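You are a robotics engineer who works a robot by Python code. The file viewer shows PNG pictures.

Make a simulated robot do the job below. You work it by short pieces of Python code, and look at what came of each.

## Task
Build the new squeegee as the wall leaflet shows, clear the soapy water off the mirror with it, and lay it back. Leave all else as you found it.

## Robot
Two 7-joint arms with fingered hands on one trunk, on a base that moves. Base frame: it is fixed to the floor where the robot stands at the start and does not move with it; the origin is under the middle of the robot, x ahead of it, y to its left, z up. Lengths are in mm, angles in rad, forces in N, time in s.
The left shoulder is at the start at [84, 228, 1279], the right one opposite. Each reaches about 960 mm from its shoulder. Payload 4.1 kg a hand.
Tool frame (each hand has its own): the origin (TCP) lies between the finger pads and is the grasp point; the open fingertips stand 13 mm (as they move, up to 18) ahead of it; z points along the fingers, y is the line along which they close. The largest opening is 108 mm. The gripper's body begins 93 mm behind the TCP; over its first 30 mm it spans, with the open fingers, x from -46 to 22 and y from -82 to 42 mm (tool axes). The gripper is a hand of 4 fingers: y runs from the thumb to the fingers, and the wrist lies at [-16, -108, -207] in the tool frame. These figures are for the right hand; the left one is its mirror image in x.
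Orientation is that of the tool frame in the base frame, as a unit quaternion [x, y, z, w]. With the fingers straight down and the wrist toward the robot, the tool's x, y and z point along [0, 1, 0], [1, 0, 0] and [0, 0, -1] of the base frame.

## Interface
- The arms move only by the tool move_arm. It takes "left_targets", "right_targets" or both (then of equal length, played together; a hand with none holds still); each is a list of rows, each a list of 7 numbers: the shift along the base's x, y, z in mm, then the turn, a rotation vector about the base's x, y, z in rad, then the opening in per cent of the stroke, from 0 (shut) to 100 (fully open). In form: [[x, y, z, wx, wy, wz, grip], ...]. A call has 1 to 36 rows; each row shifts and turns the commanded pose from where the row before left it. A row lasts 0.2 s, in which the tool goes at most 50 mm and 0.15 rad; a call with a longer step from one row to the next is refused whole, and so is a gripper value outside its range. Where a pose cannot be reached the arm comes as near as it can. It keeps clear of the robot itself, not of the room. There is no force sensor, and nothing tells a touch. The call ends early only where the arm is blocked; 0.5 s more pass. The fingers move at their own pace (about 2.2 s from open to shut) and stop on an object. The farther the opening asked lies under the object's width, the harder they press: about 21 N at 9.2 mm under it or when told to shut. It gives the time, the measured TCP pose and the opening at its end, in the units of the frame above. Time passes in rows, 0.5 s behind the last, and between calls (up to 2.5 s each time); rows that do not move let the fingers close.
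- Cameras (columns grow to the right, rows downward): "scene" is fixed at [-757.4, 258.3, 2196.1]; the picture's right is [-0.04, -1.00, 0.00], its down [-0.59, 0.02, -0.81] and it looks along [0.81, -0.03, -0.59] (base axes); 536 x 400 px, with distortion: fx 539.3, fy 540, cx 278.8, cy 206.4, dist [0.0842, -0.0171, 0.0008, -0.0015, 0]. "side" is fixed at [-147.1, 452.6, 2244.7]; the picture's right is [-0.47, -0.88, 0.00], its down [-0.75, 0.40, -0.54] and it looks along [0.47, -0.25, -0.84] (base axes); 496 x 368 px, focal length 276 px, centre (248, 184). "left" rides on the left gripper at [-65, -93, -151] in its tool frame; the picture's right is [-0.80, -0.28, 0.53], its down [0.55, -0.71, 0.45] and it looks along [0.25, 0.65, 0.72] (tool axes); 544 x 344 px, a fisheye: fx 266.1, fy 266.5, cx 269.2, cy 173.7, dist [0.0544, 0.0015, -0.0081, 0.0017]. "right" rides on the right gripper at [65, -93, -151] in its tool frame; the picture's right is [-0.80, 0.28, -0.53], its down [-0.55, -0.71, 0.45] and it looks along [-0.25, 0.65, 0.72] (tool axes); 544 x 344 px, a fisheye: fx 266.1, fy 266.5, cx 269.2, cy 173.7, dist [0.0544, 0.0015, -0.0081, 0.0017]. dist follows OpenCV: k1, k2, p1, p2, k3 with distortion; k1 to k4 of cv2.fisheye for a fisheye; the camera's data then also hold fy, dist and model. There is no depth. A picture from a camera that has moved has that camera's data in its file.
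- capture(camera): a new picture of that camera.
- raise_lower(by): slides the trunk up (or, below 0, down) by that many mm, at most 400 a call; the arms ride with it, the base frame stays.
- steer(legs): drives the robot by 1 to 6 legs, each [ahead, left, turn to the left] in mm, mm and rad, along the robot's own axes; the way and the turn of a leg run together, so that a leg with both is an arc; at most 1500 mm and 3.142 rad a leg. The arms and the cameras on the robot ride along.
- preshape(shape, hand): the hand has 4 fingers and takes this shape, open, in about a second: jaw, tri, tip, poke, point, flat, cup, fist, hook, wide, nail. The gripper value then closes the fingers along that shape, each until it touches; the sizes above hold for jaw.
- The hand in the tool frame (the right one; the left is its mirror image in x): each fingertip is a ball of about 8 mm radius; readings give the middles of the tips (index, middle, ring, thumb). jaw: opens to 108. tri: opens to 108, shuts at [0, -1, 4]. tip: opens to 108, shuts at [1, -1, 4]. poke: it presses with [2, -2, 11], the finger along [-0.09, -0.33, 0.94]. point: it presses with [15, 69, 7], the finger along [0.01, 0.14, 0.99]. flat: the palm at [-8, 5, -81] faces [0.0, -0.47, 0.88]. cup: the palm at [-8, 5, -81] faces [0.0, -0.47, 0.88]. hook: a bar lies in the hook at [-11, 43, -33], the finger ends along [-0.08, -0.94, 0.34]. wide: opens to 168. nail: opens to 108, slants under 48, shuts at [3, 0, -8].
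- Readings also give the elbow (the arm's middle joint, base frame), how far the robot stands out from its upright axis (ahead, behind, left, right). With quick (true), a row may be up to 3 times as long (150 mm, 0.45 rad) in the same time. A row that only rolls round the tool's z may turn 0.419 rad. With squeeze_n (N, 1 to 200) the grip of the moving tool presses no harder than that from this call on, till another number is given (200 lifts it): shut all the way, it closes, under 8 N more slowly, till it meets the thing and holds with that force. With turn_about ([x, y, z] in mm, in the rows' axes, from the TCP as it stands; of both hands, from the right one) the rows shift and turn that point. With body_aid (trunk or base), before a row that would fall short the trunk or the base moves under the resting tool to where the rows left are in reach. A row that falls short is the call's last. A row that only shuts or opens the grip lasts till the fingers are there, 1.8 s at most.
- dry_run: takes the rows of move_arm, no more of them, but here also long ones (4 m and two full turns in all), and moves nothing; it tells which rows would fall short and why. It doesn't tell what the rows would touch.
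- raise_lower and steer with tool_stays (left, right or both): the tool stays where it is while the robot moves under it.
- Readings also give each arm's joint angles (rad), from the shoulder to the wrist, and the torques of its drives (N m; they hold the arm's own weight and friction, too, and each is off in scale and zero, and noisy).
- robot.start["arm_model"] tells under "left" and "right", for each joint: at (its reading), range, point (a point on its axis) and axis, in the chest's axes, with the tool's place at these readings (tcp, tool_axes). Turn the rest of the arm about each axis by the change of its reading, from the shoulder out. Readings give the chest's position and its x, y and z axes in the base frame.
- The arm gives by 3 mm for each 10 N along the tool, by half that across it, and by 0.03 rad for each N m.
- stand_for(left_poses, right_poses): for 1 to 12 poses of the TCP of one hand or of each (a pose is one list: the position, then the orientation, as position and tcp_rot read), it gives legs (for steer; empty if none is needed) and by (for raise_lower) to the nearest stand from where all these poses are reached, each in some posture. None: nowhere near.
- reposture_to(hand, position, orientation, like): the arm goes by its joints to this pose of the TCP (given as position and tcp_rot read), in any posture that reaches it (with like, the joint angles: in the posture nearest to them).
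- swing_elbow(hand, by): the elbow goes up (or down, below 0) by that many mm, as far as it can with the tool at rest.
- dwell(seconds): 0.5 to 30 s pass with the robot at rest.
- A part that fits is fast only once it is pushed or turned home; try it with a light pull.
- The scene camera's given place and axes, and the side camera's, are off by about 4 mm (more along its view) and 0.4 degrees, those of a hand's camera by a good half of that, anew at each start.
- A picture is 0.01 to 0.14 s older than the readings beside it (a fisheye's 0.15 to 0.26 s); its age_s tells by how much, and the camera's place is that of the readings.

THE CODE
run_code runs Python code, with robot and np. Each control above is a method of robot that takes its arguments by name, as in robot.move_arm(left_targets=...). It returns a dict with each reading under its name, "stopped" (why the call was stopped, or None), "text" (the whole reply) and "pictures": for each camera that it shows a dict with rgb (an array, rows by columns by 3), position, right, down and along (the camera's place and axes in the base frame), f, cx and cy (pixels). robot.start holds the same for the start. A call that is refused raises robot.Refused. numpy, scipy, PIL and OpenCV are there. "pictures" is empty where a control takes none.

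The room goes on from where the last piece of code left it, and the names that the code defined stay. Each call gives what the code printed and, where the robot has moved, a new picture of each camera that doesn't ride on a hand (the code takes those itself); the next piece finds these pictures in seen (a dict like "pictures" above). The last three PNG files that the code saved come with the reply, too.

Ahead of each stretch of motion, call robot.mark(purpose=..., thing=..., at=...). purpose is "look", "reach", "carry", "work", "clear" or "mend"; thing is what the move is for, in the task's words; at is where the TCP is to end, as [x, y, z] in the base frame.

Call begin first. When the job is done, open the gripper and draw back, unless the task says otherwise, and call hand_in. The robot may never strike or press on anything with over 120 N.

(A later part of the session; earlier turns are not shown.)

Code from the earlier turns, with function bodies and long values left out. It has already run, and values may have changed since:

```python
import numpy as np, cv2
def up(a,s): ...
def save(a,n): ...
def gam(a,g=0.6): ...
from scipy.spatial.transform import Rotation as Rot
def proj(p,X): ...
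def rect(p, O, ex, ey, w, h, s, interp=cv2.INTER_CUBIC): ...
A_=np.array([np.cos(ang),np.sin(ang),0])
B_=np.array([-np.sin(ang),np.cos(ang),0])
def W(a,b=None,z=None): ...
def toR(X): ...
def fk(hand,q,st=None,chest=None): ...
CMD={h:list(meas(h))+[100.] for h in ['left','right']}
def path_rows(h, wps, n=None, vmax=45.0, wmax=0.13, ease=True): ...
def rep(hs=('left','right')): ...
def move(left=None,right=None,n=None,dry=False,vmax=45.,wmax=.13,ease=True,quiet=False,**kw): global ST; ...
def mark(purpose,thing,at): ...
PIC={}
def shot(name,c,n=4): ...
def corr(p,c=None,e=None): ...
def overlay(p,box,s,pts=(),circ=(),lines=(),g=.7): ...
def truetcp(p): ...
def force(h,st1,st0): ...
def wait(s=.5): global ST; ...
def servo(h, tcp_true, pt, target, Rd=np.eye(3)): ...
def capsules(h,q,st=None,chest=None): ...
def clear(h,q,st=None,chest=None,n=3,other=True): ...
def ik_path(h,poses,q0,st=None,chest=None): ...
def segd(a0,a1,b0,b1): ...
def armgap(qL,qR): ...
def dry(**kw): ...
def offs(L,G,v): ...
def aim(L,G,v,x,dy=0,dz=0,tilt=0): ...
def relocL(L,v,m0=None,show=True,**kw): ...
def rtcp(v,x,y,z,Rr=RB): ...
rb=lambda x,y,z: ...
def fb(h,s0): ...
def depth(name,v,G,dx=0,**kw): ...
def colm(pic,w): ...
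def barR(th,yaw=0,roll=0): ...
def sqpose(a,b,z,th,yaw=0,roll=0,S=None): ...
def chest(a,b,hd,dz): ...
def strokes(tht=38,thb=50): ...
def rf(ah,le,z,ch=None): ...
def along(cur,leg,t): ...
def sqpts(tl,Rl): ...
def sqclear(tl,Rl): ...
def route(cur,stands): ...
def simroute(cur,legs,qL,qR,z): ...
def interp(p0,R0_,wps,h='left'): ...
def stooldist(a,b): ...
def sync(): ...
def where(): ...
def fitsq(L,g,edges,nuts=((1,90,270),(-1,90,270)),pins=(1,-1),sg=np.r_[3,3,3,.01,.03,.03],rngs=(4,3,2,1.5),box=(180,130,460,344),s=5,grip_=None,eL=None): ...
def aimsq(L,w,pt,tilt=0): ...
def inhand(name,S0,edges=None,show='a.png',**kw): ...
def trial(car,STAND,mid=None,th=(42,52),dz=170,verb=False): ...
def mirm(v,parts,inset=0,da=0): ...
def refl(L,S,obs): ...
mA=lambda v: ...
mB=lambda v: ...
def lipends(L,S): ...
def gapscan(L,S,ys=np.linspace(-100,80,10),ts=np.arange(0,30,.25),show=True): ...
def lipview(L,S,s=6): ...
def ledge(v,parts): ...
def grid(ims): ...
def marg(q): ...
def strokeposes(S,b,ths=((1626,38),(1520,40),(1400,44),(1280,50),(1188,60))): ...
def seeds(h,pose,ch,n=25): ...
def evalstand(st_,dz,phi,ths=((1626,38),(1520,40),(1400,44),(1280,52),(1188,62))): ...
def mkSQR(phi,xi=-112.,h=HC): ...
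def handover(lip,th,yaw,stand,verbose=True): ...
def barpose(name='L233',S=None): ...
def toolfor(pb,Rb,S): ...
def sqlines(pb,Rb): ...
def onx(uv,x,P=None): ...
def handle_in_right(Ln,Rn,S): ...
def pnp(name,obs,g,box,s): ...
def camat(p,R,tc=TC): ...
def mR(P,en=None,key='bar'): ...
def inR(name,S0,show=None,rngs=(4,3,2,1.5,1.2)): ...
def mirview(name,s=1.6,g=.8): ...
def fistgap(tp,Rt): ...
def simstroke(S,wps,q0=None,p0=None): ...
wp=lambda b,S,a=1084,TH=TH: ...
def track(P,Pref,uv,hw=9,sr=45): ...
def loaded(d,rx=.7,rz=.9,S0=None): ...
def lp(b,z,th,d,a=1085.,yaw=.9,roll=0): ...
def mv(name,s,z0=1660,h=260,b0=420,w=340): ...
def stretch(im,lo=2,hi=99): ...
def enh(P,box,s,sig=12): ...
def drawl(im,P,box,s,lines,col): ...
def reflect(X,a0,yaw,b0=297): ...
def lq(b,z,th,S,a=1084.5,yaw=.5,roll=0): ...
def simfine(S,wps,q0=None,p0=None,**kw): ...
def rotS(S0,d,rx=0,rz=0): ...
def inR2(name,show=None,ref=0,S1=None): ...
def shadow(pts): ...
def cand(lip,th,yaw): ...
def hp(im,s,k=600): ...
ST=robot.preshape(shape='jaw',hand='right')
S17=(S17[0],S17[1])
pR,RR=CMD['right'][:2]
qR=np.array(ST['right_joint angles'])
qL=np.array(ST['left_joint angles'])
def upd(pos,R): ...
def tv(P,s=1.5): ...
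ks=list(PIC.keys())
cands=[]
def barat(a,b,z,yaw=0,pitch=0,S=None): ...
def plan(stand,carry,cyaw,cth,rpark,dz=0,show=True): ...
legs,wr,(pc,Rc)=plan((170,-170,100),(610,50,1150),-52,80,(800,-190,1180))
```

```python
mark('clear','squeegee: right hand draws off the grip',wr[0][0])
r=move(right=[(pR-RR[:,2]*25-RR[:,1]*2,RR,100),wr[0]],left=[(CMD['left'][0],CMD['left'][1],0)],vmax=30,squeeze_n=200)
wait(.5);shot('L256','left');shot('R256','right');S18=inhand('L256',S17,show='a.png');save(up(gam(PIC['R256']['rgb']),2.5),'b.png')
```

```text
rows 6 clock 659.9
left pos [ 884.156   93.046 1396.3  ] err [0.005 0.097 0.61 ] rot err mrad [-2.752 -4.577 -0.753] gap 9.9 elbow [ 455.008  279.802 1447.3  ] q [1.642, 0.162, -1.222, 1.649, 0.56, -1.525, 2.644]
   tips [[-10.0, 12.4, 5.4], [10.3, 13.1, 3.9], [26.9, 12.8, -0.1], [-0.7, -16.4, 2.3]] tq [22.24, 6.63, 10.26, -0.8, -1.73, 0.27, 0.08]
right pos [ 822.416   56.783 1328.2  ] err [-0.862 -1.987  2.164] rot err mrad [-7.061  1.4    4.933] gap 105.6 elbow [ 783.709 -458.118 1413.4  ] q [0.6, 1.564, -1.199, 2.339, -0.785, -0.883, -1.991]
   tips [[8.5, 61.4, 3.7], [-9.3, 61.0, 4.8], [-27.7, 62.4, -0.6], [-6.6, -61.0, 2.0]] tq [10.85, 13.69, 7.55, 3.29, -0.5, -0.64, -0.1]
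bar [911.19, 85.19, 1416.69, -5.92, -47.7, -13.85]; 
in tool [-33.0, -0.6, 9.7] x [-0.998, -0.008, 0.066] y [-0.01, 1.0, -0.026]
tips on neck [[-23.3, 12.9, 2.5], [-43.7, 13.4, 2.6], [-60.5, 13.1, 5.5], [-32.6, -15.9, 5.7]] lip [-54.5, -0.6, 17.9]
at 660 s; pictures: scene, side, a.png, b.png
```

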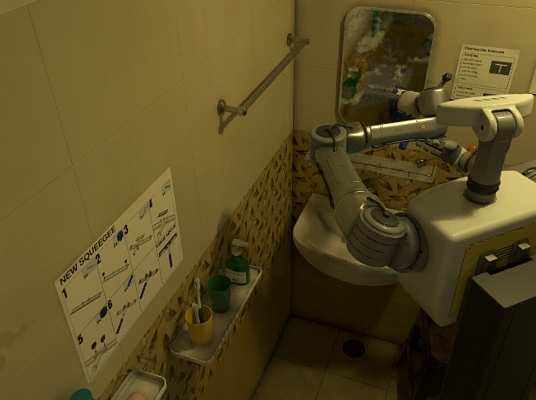

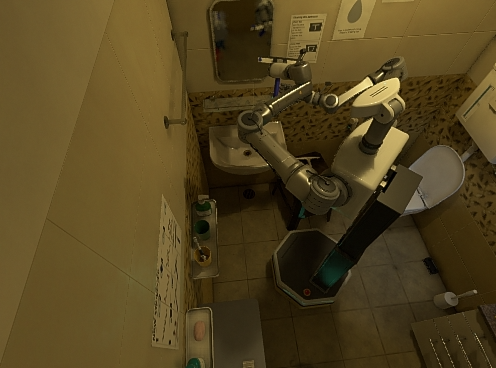

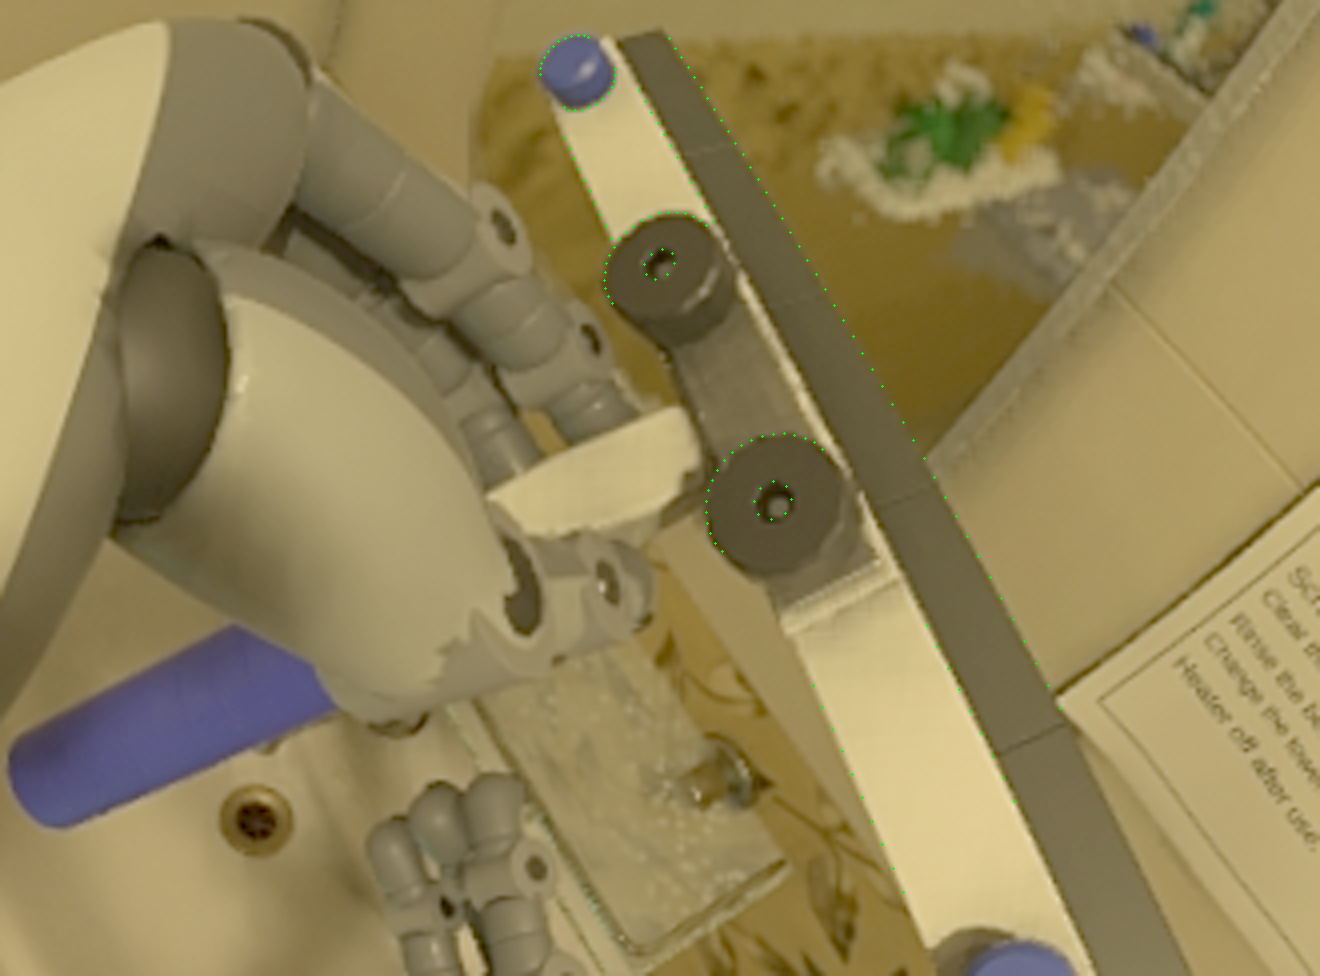

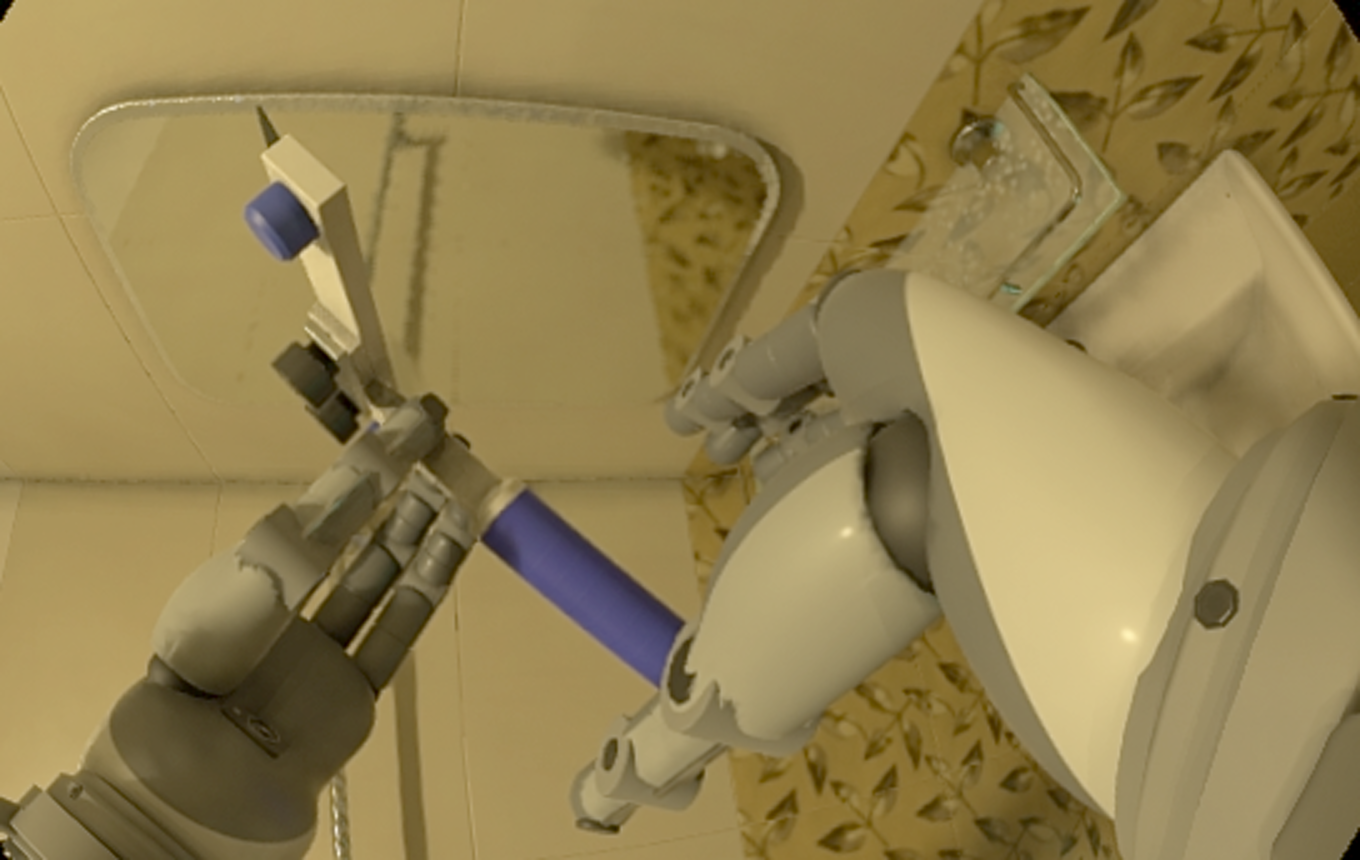

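```python
SQ=S18;pc,Rc=barat(630,50,1135,-52,-12,S18)
def both(wl,wr_,**kw):
    N=max(len(path_rows('left',wl,**kw)[0]),len(path_rows('right',wr_,**kw)[0]));P={}
    for h,w_ in(('left',wl),('right',wr_)):
        rows,_=path_rows(h,w_,N,**kw);p,R=CMD[h][:2];ps=[]
        for r_ in rows: p=p+r_[:3];R=Rot.from_rotvec(r_[3:6]).as_matrix()@R;ps.append((p,R))
        P[h]=(ps,ik_path(h,ps,ST[h+'_joint angles']))
    for i in range(N):
        pl_,pr_=P['left'][0][i],P['right'][0][i];ql,el=P['left'][1][i];qr,er=P['right'][1][i];a,b,c=sqpts(*pl_)
        cr={**capsules('right',qr),'fing':(pr_[0]+pr_[1]@[-10,60,0],pr_[0]+pr_[1]@[-10,35,-80],30),'thumb':(pr_[0]+pr_[1]@[-7,-60,0],pr_[0]+pr_[1]@[0,-30,-80],20)}
        sq=min((round(min(segd(a,b,u,v),segd((a+b)/2,c,u,v))-r_-15),k) for k,(u,v,r_) in cr.items())
        print(i,sq,armgap(ql,qr)[0],'%.3f %.3f'%(el,er),clear('left',ql,n=1),sqclear(*pl_),round(ql[3],2),round(qr[3],2))
wl=[(pc,Rc,0)];wr2=[upd(W(810,-120,1250),RR),upd(W(800,-190,1180),RR)]
both(wl,wr2,vmax=36,wmax=.1)
```

```text
0 (26, 'fing') (133, 'wrist', 'flange') 0.001 0.000 [(151, 'elbow', 'rail')] (116, 'sq', 'mirror') 1.67 2.32
1 (41, 'fing') (153, 'wrist', 'flange') 0.000 0.000 [(138, 'elbow', 'rail')] (130, 'sq', 'mirror') 1.75 2.32
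2 (47, 'thumb') (175, 'flange', 'palm') 0.000 0.000 [(125, 'elbow', 'rail')] (148, 'sq', 'mirror') 1.84 2.31
3 (16, 'thumb') (196, 'flange', 'palm') 0.000 0.000 [(113, 'elbow', 'rail')] (166, 'sq', 'mirror') 1.92 2.3
4 (-13, 'thumb') (217, 'palm', 'palm') 0.000 0.000 [(105, 'elbow', 'rail')] (185, 'sq', 'mirror') 2.0 2.29
5 (1, 'thumb') (240, 'palm', 'palm') 0.000 0.000 [(98, 'elbow', 'rail')] (205, 'sq', 'mirror') 2.07 2.27
6 (38, 'thumb') (256, 'cam', 'flange') 0.000 0.000 [(93, 'elbow', 'rail')] (215, 'sq', 'glass') 2.13 2.25
7 (77, 'thumb') (273, 'cam', 'flange') 0.000 0.000 [(91, 'elbow', 'rail')] (209, 'sq', 'glass') 2.19 2.22
8 (112, 'thumb') (290, 'cam', 'flange') 0.000 0.000 [(90, 'elbow', 'rail')] (208, 'sq', 'glass') 2.24 2.18
9 (146, 'thumb') (297, 'cam', 'upper') 0.000 0.000 [(90, 'elbow', 'rail')] (212, 'sq', 'glass') 2.28 2.14
10 (178, 'thumb') (297, 'cam', 'upper') 0.000 0.000 [(92, 'elbow', 'rail')] (222, 'sq', 'glass') 2.32 2.09
11 (204, 'thumb') (299, 'cam', 'upper') 0.000 0.000 [(95, 'elbow', 'rail')] (233, 'sq', 'glass') 2.35 2.05
12 (216, 'thumb') (300, 'cam', 'upper') 0.000 0.001 [(97, 'elbow', 'rail')] (240, 'sq', 'glass') 2.36 2.03
at 660 s; pictures: none, as the robot has not moved
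```

```python
rr,endR=path_rows('right',wr2,vmax=42,wmax=.1);rl,endL=path_rows('left',wl,vmax=36,wmax=.1);lead=len(rr)-2
RL_=[[0,0,0,0,0,0,0.]]*lead+rl;RR_=rr+[[0,0,0,0,0,0,100.]]*(len(RL_)-len(rr));print(len(rr),len(rl),len(RL_))
def poses(h,rows):
    p,R=CMD[h][:2];ps=[]
    for r_ in rows: p=p+np.array(r_[:3]);R=Rot.from_rotvec(r_[3:6]).as_matrix()@R;ps.append((p,R))
    return ps,ik_path(h,ps,ST[h+'_joint angles'])
(pl_s,ol),(pr_s,or_)=poses('left',RL_),poses('right',RR_);m=[]
for pl_,pr_,(ql,_),(qr,_) in zip(pl_s,pr_s,ol,or_):
    a,b,c=sqpts(*pl_);cr={**capsules('right',qr),'fing':(pr_[0]+pr_[1]@[-10,60,0],pr_[0]+pr_[1]@[-10,35,-80],30),'thumb':(pr_[0]+pr_[1]@[-7,-60,0],pr_[0]+pr_[1]@[0,-30,-80],20)}
    m.append(min(round(min(segd(a,b,u,v),segd((a+b)/2,c,u,v))-r_-15) for k,(u,v,r_) in cr.items()))
print(m);print(robot.dry_run(left_targets=RL_,right_targets=RR_)['text'].split('\n')[0]);assert min(m[1:])>25
mark('carry','squeegee: back to the table',barat(-165,425,808.5,S=S18)[0])
ST=robot.move_arm(left_targets=RL_,right_targets=RR_);CMD['left']=endL;CMD['right']=endR;print(ST['stopped']);rep(['left','right'])
x,y,h=ST['robot x, y, heading'];legs=route((x,y,h),[(170,-170,100)]);print(legs)
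simroute((x,y,h),legs,np.array(ST['left_joint angles']),np.array(ST['right_joint angles']),ST['chest position'][2])
wait(.5);shot('L257','left');S19=inhand('L257',S18,show='a.png');shot('SC8','scene',12);shot('SD9','side',12)
save(np.hstack([stretch(mv(n,2.2,z0=1660,h=500).astype(float)) for n in('SC8','SD9')]),'b.png')
```

```text
9 13 20
[30, 57, 94, 132, 169, 199, 236, 254, 247, 215, 187, 163, 145, 136, 136, 146, 163, 187, 207, 216]
every row is in reach
None
left pos [ 609.695   77.699 1136.1  ] err [0.426 0.266 0.719] rot err mrad [-5.807  3.378  0.171] gap 10.2 elbow [ 348.71   382.872 1370.6  ] q [1.384, 0.48, -1.655, 2.37, 0.522, -1.508, 2.264]
   tips [[-6.8, 13.0, 4.9], [10.3, 13.1, 3.9], [26.2, 12.9, 0.0], [-0.7, -16.4, 2.3]] tq [19.32, 4.24, 8.92, 2.19, -1.61, -0.1, 0.12]
right pos [ 801.816 -189.771 1178.9  ] err [ 1.816  0.229 -1.1  ] rot err mrad [-7.061  1.4    4.933] gap 105.6 elbow [ 724.816 -530.416 1462.1  ] q [0.065, 1.78, -1.367, 2.032, -1.651, -1.232, -1.21]
   tips [[8.5, 61.5, 4.5], [-9.3, 61.0, 4.8], [-27.7, 62.4, -0.6], [-6.6, -61.0, 2.0]] tq [3.42, 18.46, 3.05, 2.1, 0.01, -1.3, -0.09]
[[-31.367020530242932, 51.3085704193685, 0.9503754995475998]]
[ 226. -156.] [(102, 'elbow', 'rail')] (250, 'sq', 'glass') [(274, 'palm', 'fwall')]
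[ 211. -154.] [(117, 'elbow', 'cups')] (226, 'sq', 'cups') [(207, 'palm', 'glass')]
[ 196. -156.] [(134, 'elbow', 'cups')] (192, 'sq', 'cups') [(203, 'palm', 'glass')]
[ 182. -161.] [(183, 'palm', 'cups')] (117, 'sq', 'cups') [(174, 'wrist', 'glass')]
[ 170. -170.] [(180, 'palm', 'cups')] (91, 'sq', 'cups') [(229, 'wrist', 'glass')]
bar [630.6, 52.23, 1134.29, -6.58, -8.74, -49.29]; 
in tool [-32.3, 1.5, 10.8] x [-0.995, 0.039, 0.095] y [0.039, 0.999, -0.004]
tips on neck [[-25.5, 12.5, 3.4], [-42.6, 13.3, 2.7], [-58.8, 13.7, 5.1], [-33.0, -16.6, 5.4]] lip [-53.6, 2.4, 19.6]
at 666 s; pictures: scene, side, a.png, b.png
```

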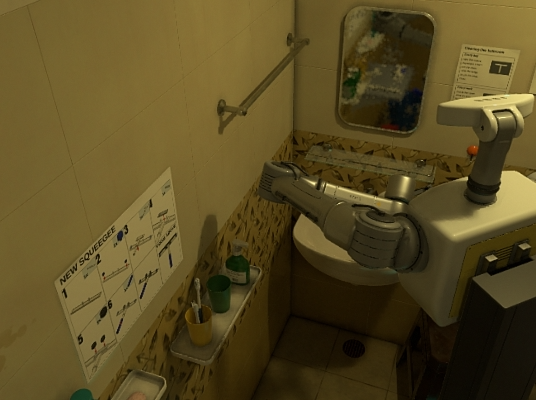

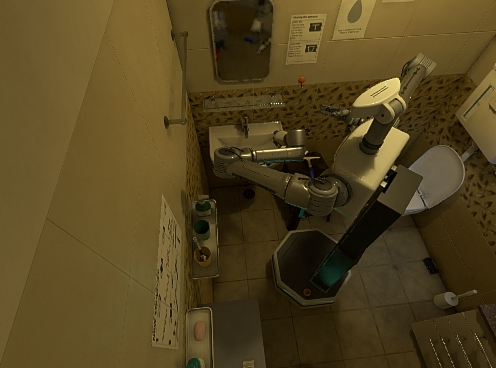

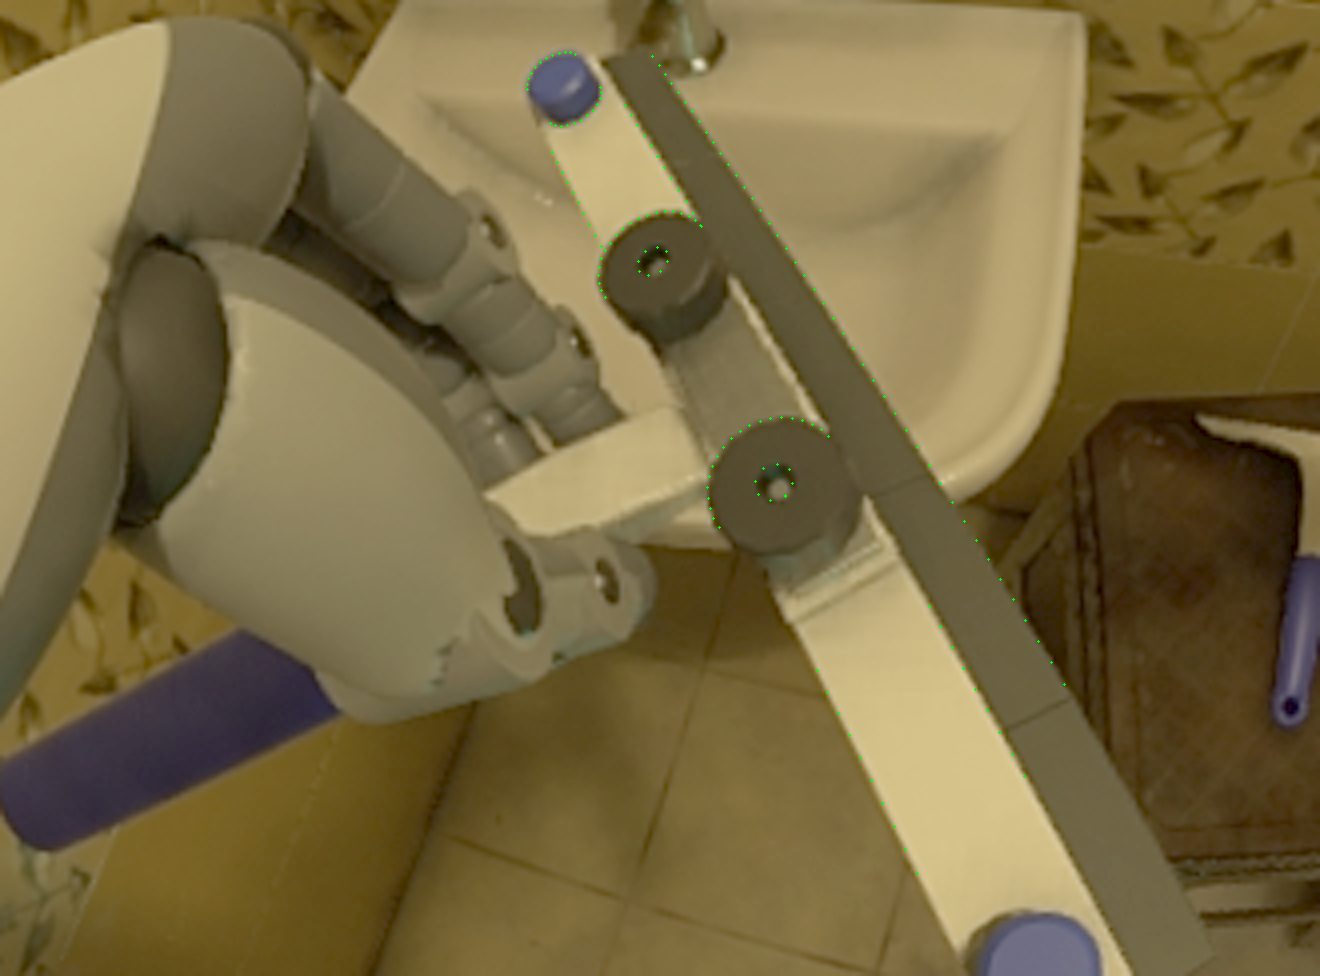

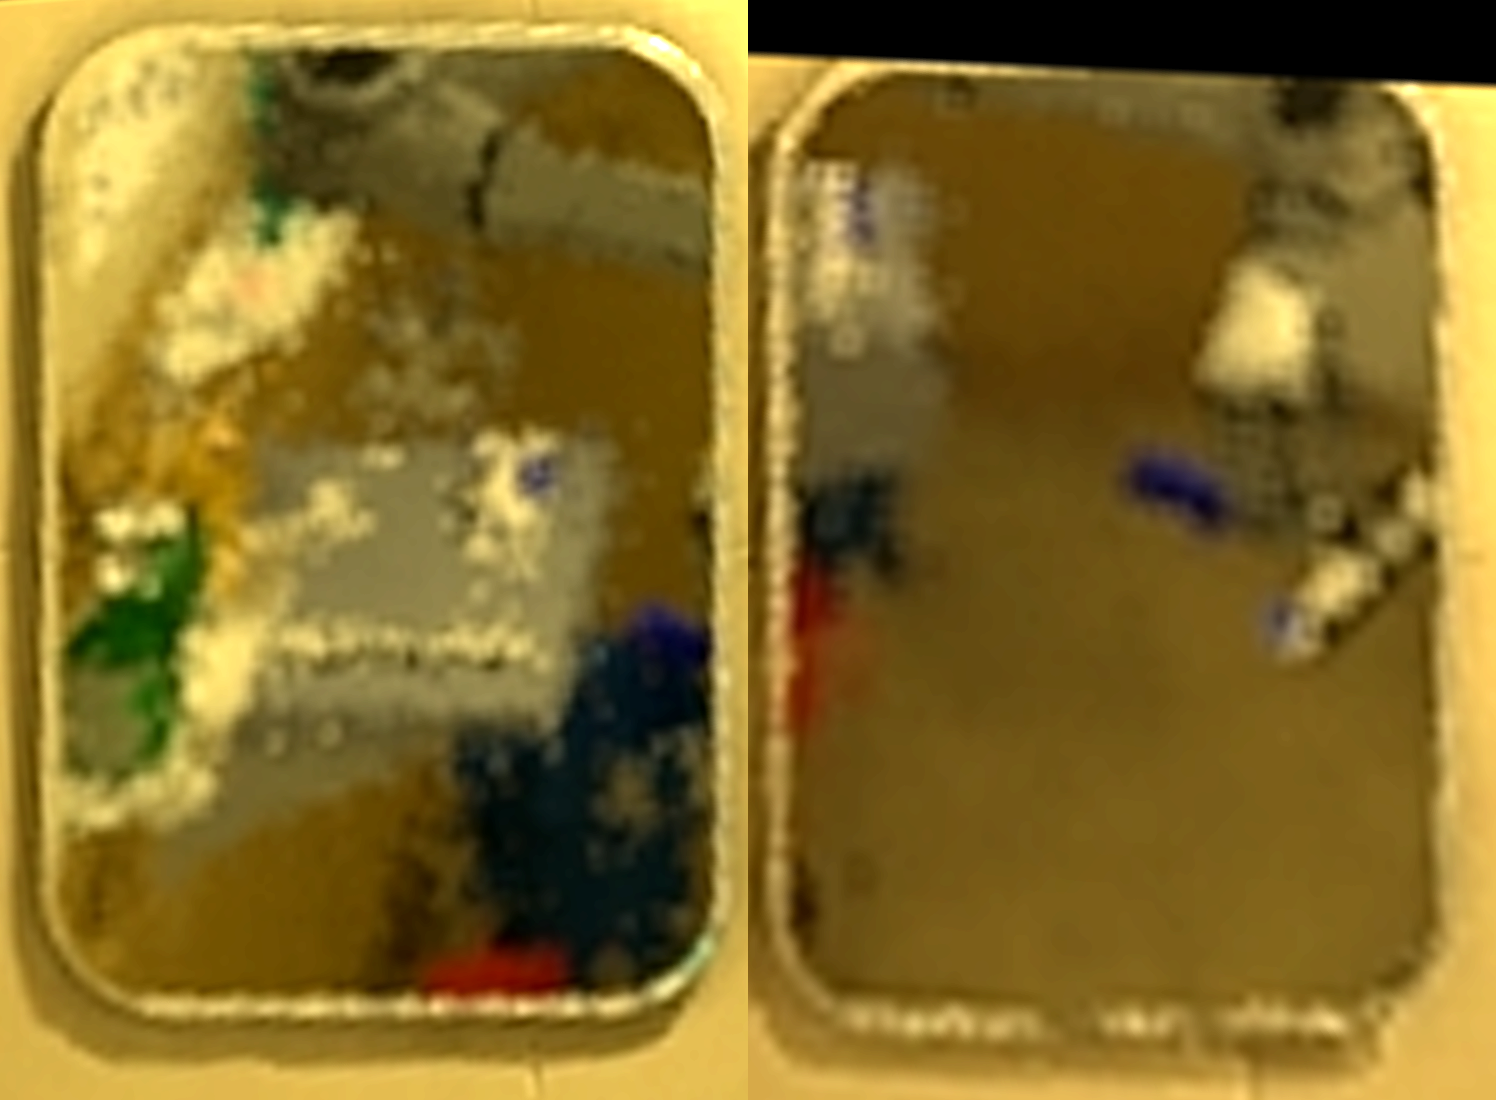

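```python
mark('carry','squeegee: back to the table',barat(-165,425,808.5,S=S19)[0])
ST=robot.steer(legs=[[float(v) for v in legs[0]]]);print(ST['stopped']);sync();where();rep(['left','right'])
wait(.5);shot('L258','left');S20=inhand('L258',S19,show='a.png');SQ=S20
pf,Rf=barat(-165,425,808.5,S=S20);wl=[(barat(-130,285,925,S=S20)[0],Rf,0),(pf+[0,0,50]-20*B_,Rf,0),(pf+[0,0,22],Rf,0)]
ps=interp(*CMD['left'][:2],wl);o=ik_path('left',ps,ST['left_joint angles'])
for i in range(len(o)): print('  ',toR(ps[i][0]).round(),o[i][0].round(2),'%.3f'%o[i][1],clear('left',o[i][0],n=1),sqclear(*ps[i]))
print(dry(left=wl))
```

```text
None
stand [ 176. -169.] 100.0 chest z 1413.1 [-920.0, 20.0]
left pos [ 208.822  275.893 1135.9  ] err [0. 0. 0.] rot err mrad [0. 0. 0.] gap 9.7 elbow [-190.606  243.326 1371.5  ] q [1.384, 0.48, -1.655, 2.37, 0.522, -1.508, 2.264]
   tips [[-9.0, 12.6, 5.5], [10.3, 13.1, 3.9], [27.8, 12.8, -0.7], [-0.7, -16.4, 2.3]] tq [19.19, 3.27, 8.87, 1.77, -1.52, -0.12, 0.08]
right pos [ 537.768  275.3   1180.4  ] err [0. 0. 0.] rot err mrad [0. 0. 0.] gap 105.6 elbow [ 769.151   19.902 1465.1  ] q [0.065, 1.78, -1.367, 2.032, -1.651, -1.232, -1.208]
   tips [[8.5, 61.5, 4.5], [-9.3, 61.0, 4.8], [-27.7, 62.4, -0.6], [-6.6, -61.0, 2.0]] tq [3.89, 18.27, 2.87, 2.04, -0.07, -1.35, -0.05]
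bar [242.61, 277.24, 1136.78, -1.0, -10.53, 3.29]; 
in tool [-32.9, -0.3, 9.8] x [-0.996, 0.012, 0.093] y [0.01, 1.0, -0.014]
tips on neck [[-24.1, 13.2, 1.8], [-43.4, 13.9, 1.6], [-61.3, 13.8, 4.6], [-33.0, -15.7, 4.6]] lip [-54.3, 0.1, 18.6]
   [ 193.  276. 1127.] [ 1.37  0.51 -1.68  2.37  0.49 -1.48  2.24] 0.000 [(169, 'palm', 'cups')] (82, 'sq', 'cups')
   [ 162.  277. 1110.] [ 1.33  0.59 -1.73  2.39  0.43 -1.44  2.21] 0.000 [(166, 'palm', 'cups')] (81, 'sq', 'cups')
   [ 122.  278. 1088.] [ 1.28  0.68 -1.78  2.4   0.35 -1.38  2.17] 0.000 [(164, 'palm', 'cups')] (80, 'sq', 'cups')
   [  83.  279. 1067.] [ 1.24  0.77 -1.83  2.39  0.27 -1.31  2.12] 0.000 [(163, 'palm', 'cups')] (80, 'sq', 'cups')
   [  44.  280. 1045.] [ 1.19  0.86 -1.87  2.37  0.19 -1.22  2.08] 0.000 [(167, 'palm', 'cups')] (74, 'sq', 'cupshelf')
   [   4.  281. 1024.] [ 1.15  0.95 -1.9   2.33  0.12 -1.13  2.05] 0.000 [(177, 'palm', 'cups')] (60, 'sq', 'cupshelf')
   [ -35.  282. 1002.] [ 1.11  1.02 -1.93  2.28  0.06 -1.03  2.02] 0.000 [(173, 'palm', 'soapshelf')] (52, 'sq', 'cupshelf')
   [-74. 283. 981.] [ 1.07  1.08 -1.94  2.21 -0.   -0.93  2.  ] 0.000 [(163, 'palm', 'soapshelf')] (60, 'sq', 'cupshelf')
   [-114.  284.  959.] [ 1.02  1.14 -1.95  2.13 -0.06 -0.82  1.98] 0.000 [(160, 'palm', 'soapshelf')] (85, 'sq', 'cupshelf')
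   [-153.  285.  938.] [ 0.98  1.17 -1.94  2.04 -0.12 -0.72  1.99] 0.000 [(160, 'palm', 'soapshelf')] (109, 'sq', 'table')
   [-172.  313.  916.] [ 0.97  1.14 -1.92  1.9  -0.11 -0.62  1.99] 0.000 [(135, 'palm', 'soapshelf')] (88, 'sq', 'table')
   [-183.  351.  895.] [ 0.97  1.07 -1.9   1.74 -0.08 -0.52  1.98] 0.000 [(105, 'palm', 'soapshelf')] (67, 'sq', 'table')
   [-194.  389.  874.] [ 0.97  0.99 -1.89  1.57 -0.04 -0.42  1.97] 0.000 [(85, 'palm', 'soapshelf')] (46, 'sq', 'table')
   [-199.  415.  852.] [ 0.95  0.91 -1.87  1.41 -0.03 -0.34  1.96] 0.000 [(84, 'palm', 'soapshelf')] (23, 'sq', 'table')
   [-199.  426.  837.] [ 0.93  0.87 -1.86  1.33 -0.03 -0.31  1.96] 0.000 [(89, 'palm', 'soapshelf')] (8, 'sq', 'table')
every row is in reach
at 670 s; pictures: scene, side, a.png
```

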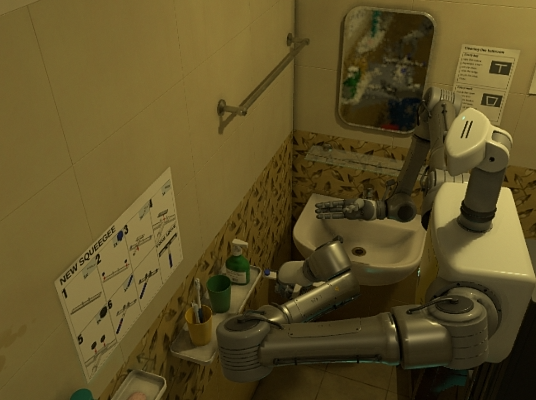

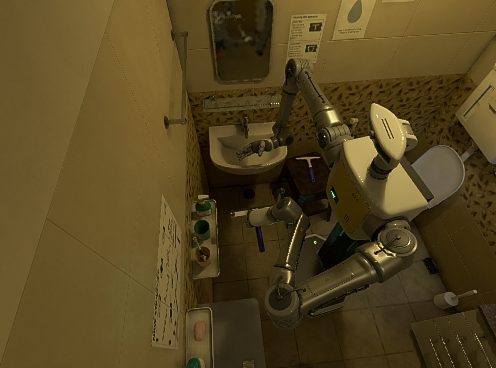

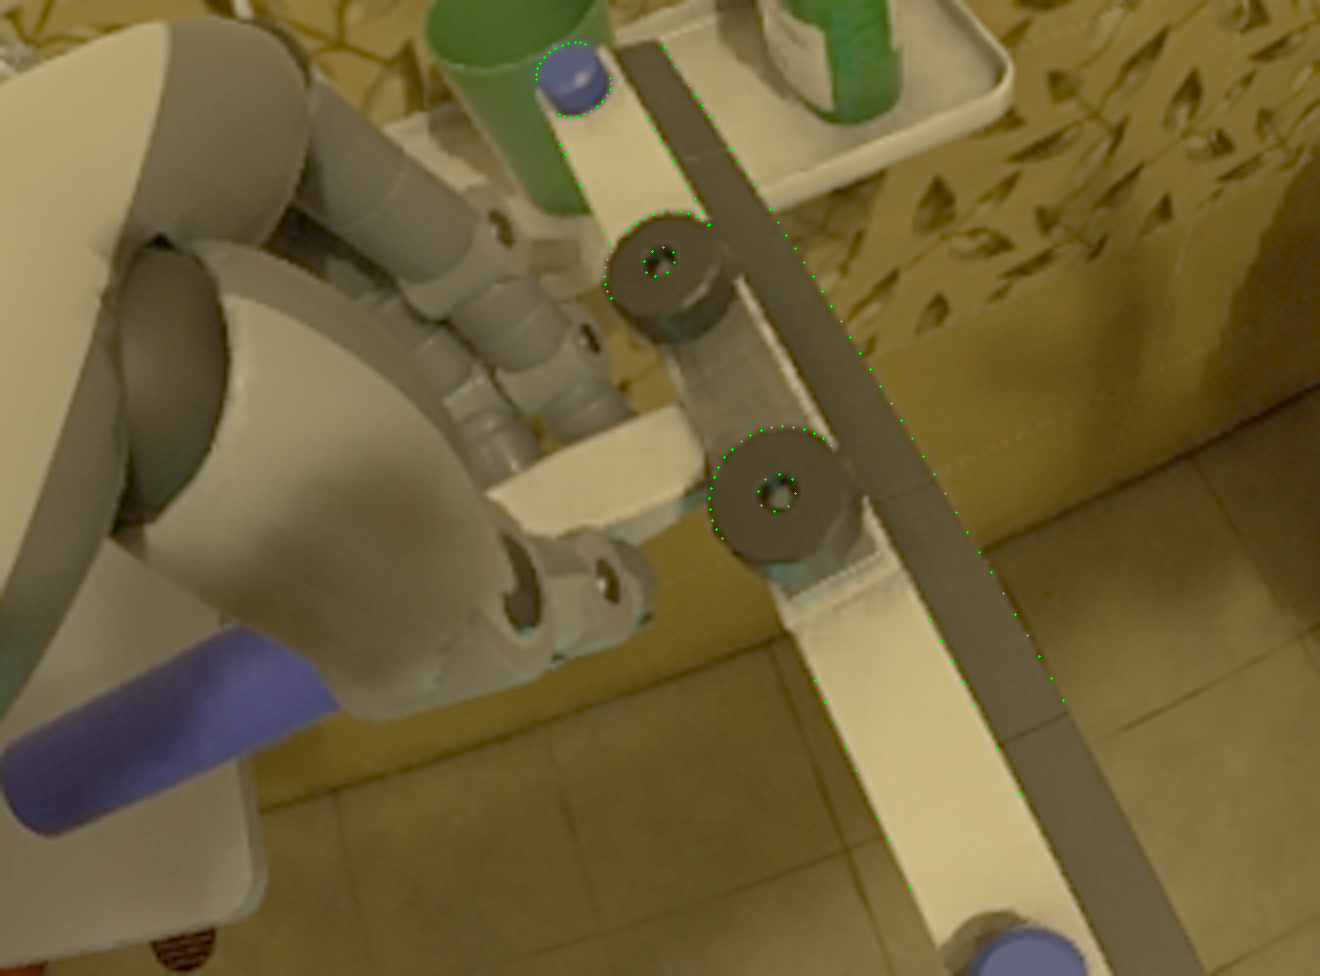

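```python
mark('carry','squeegee: lay it on the table',pf)
wl[-1]=(pf+[0,0,16],Rf,0)
r=move(left=wl,vmax=38,wmax=.1)
wait(.5);shot('L259','left');shot('SD10','side',8);S21=inhand('L259',S20,show=None);stA=dict(ST)
P=PIC['L259'];pb,Rb=barpose('L259',S21);print([toR(pb+Rb@np.array(v)).round(1).tolist() for v in([0,110,-8.6],[0,-110,-8.6],[-179,0,-7.4])])
T0=[(W(-62,290,799.7),W(-62,587,799.7)),(W(-560,290,799.7),W(-62,290,799.7)),(W(-560,587,799.7),W(-62,587,799.7)),(W(-345,342,799.7),W(-316,342,799.7)),(W(-316,342,799.7),W(-316,390,799.7))]
save(overlay(P,(0,0,544,344),3,lines=T0),'a.png');save(tv(PIC['SD10'],2.5),'b.png')
```

```text
rows 18 clock 674.3
left pos [-199.405  426.061  831.8  ] err [-0.709  0.32   0.668] rot err mrad [-0.635  1.031  0.749] gap 9.5 elbow [-351.004   97.932 1267.7  ] q [0.909, 0.866, -1.833, 1.325, -0.024, -0.312, 1.932]
   tips [[-10.5, 12.0, 5.1], [10.3, 13.1, 3.9], [26.8, 13.5, -0.5], [-0.7, -16.4, 2.3]] tq [20.24, 10.6, 7.28, -0.1, -0.24, -0.08, 0.14]
bar [-166.83, 429.19, 823.07, -1.3, 1.63, 2.72]; 
in tool [-32.1, 2.0, 10.8] x [-0.991, 0.056, 0.121] y [0.057, 0.998, 0.005]
tips on neck [[-24.9, 12.1, 3.4], [-42.3, 13.5, 1.8], [-59.0, 14.3, 4.9], [-33.6, -15.4, 3.9]] lip [-53.2, 3.1, 20.2]
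[[-172.3, 538.8, 812.1], [-161.8, 319.1, 816.9], [-345.8, 420.6, 820.9]]
at 675 s; pictures: scene, side, a.png, b.png
```

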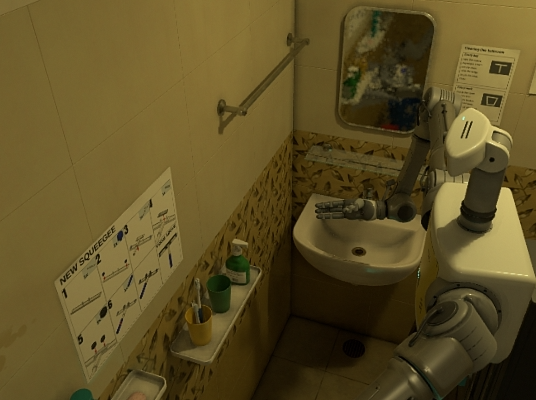

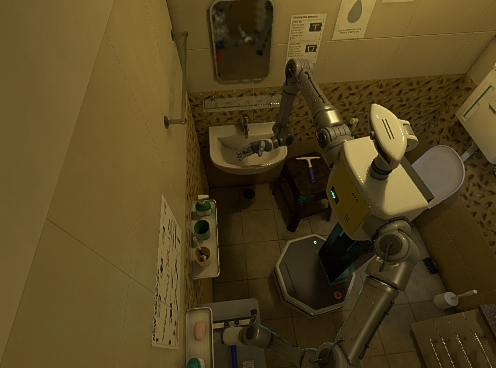

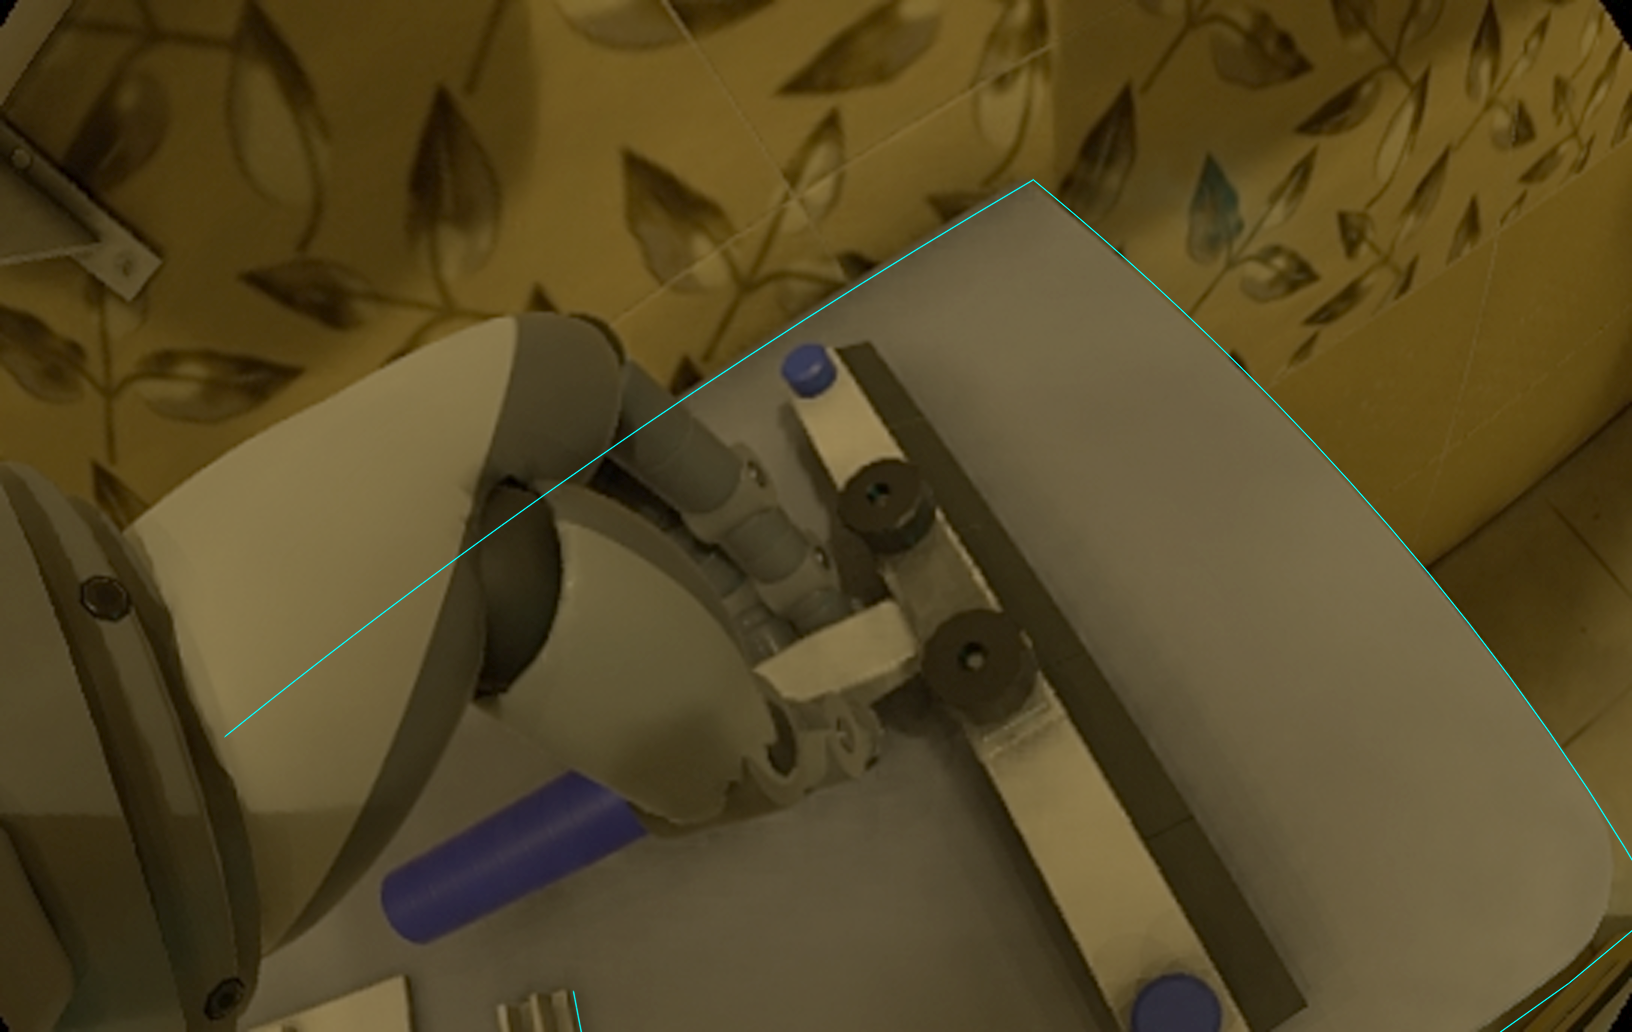

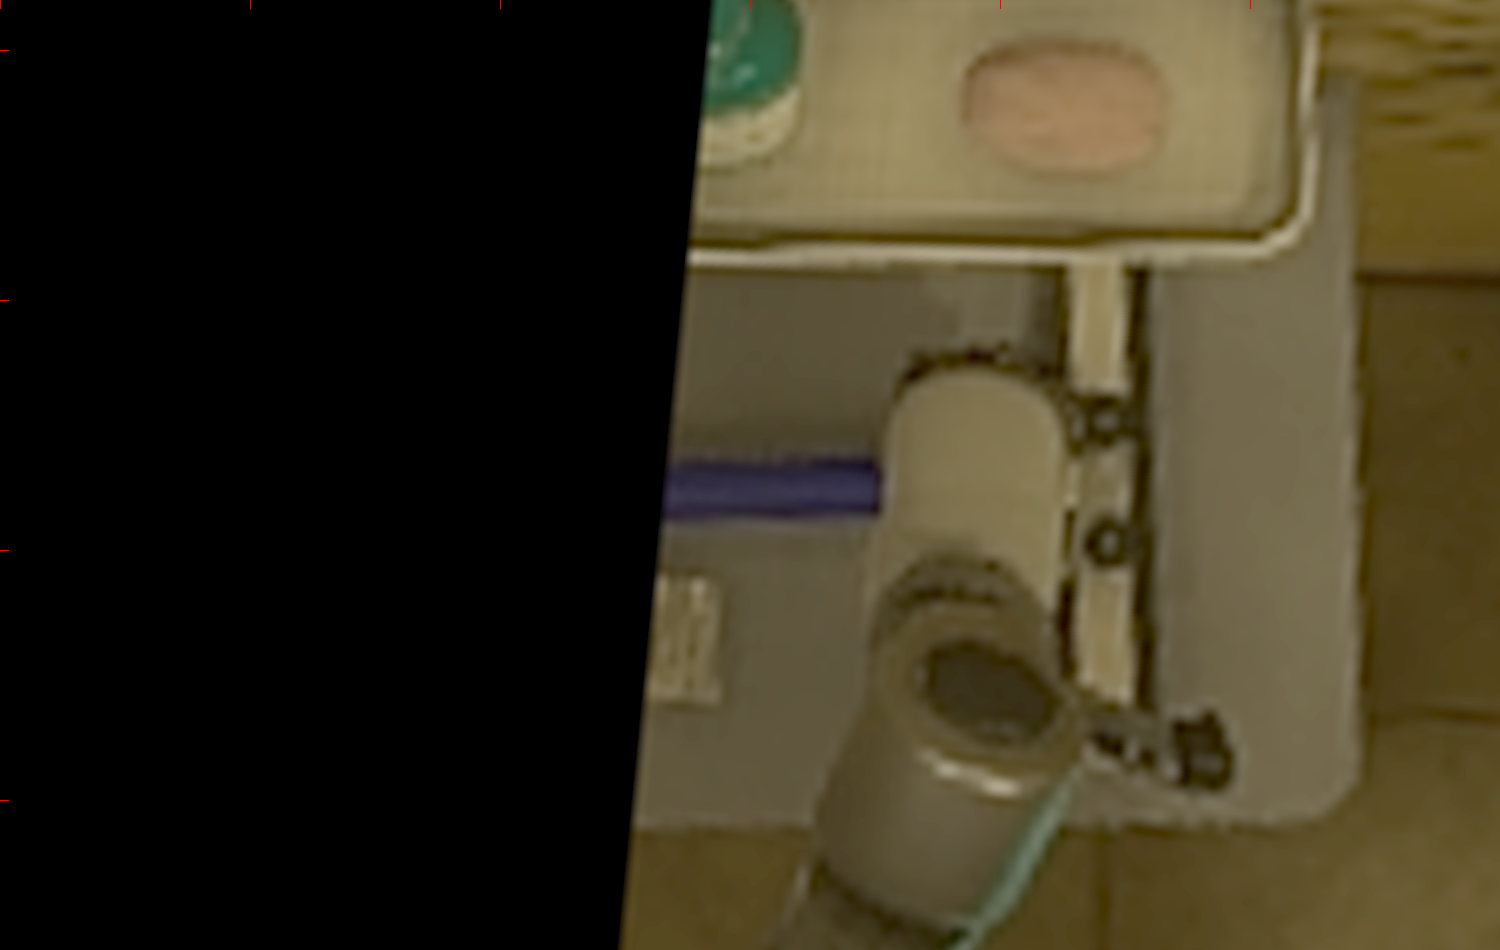

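```python
tl,Rl_=truetcp(PIC['L259']);Rd=barR(90.3,1.5)@Rb.T
wp_=servo('left',tl,pb,W(-166,427,808.0),Rd);print(toR(wp_[0]-CMD['left'][0]))
mark('carry','squeegee: lay it on the table',wp_[0])
r=move(left=[(wp_[0],wp_[1],0)],n=4)
wait(.5);shot('L260','left');S22=inhand('L260',S21,show='a.png');print(force('left',ST,stA).round(1))
pb,Rb=barpose('L260',S22);print([toR(pb+Rb@np.array(v)).round(1).tolist() for v in([0,110,-8.6],[0,-110,-8.6],[-179,0,-7.4])])
```

```text
[  0.636  -1.65  -15.861]
rows 4 clock 676.3
left pos [-197.686  425.039  813.6  ] err [ 0.374  0.949 -1.67 ] rot err mrad [ 4.692 -1.663  2.828] gap 11.2 elbow [-346.56    81.377 1239.7  ] q [0.815, 0.841, -1.721, 1.248, -0.115, -0.253, 1.918]
   tips [[-9.2, 11.3, 4.9], [10.0, 12.6, 3.6], [26.6, 13.0, -1.2], [-0.2, -15.2, 2.7]] tq [20.06, 10.26, 7.53, -0.13, -0.2, 0.07, 0.09]
bar [-164.05, 423.72, 809.01, 0.69, -0.42, -0.84]; 
in tool [-32.7, 0.3, 10.4] x [-0.994, 0.018, 0.109] y [0.018, 1.0, 0.001]
tips on neck [[-23.7, 11.4, 2.9], [-42.9, 13.1, 2.1], [-59.9, 13.8, 5.1], [-33.7, -15.5, 3.9]] lip [-53.8, 0.7, 19.5]
[ 0.2  1.5 -1.2]
[[-162.4, 533.8, 801.7], [-165.6, 313.8, 799.1], [-343.0, 426.4, 800.3]]
at 677 s; pictures: scene, side, a.png
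```

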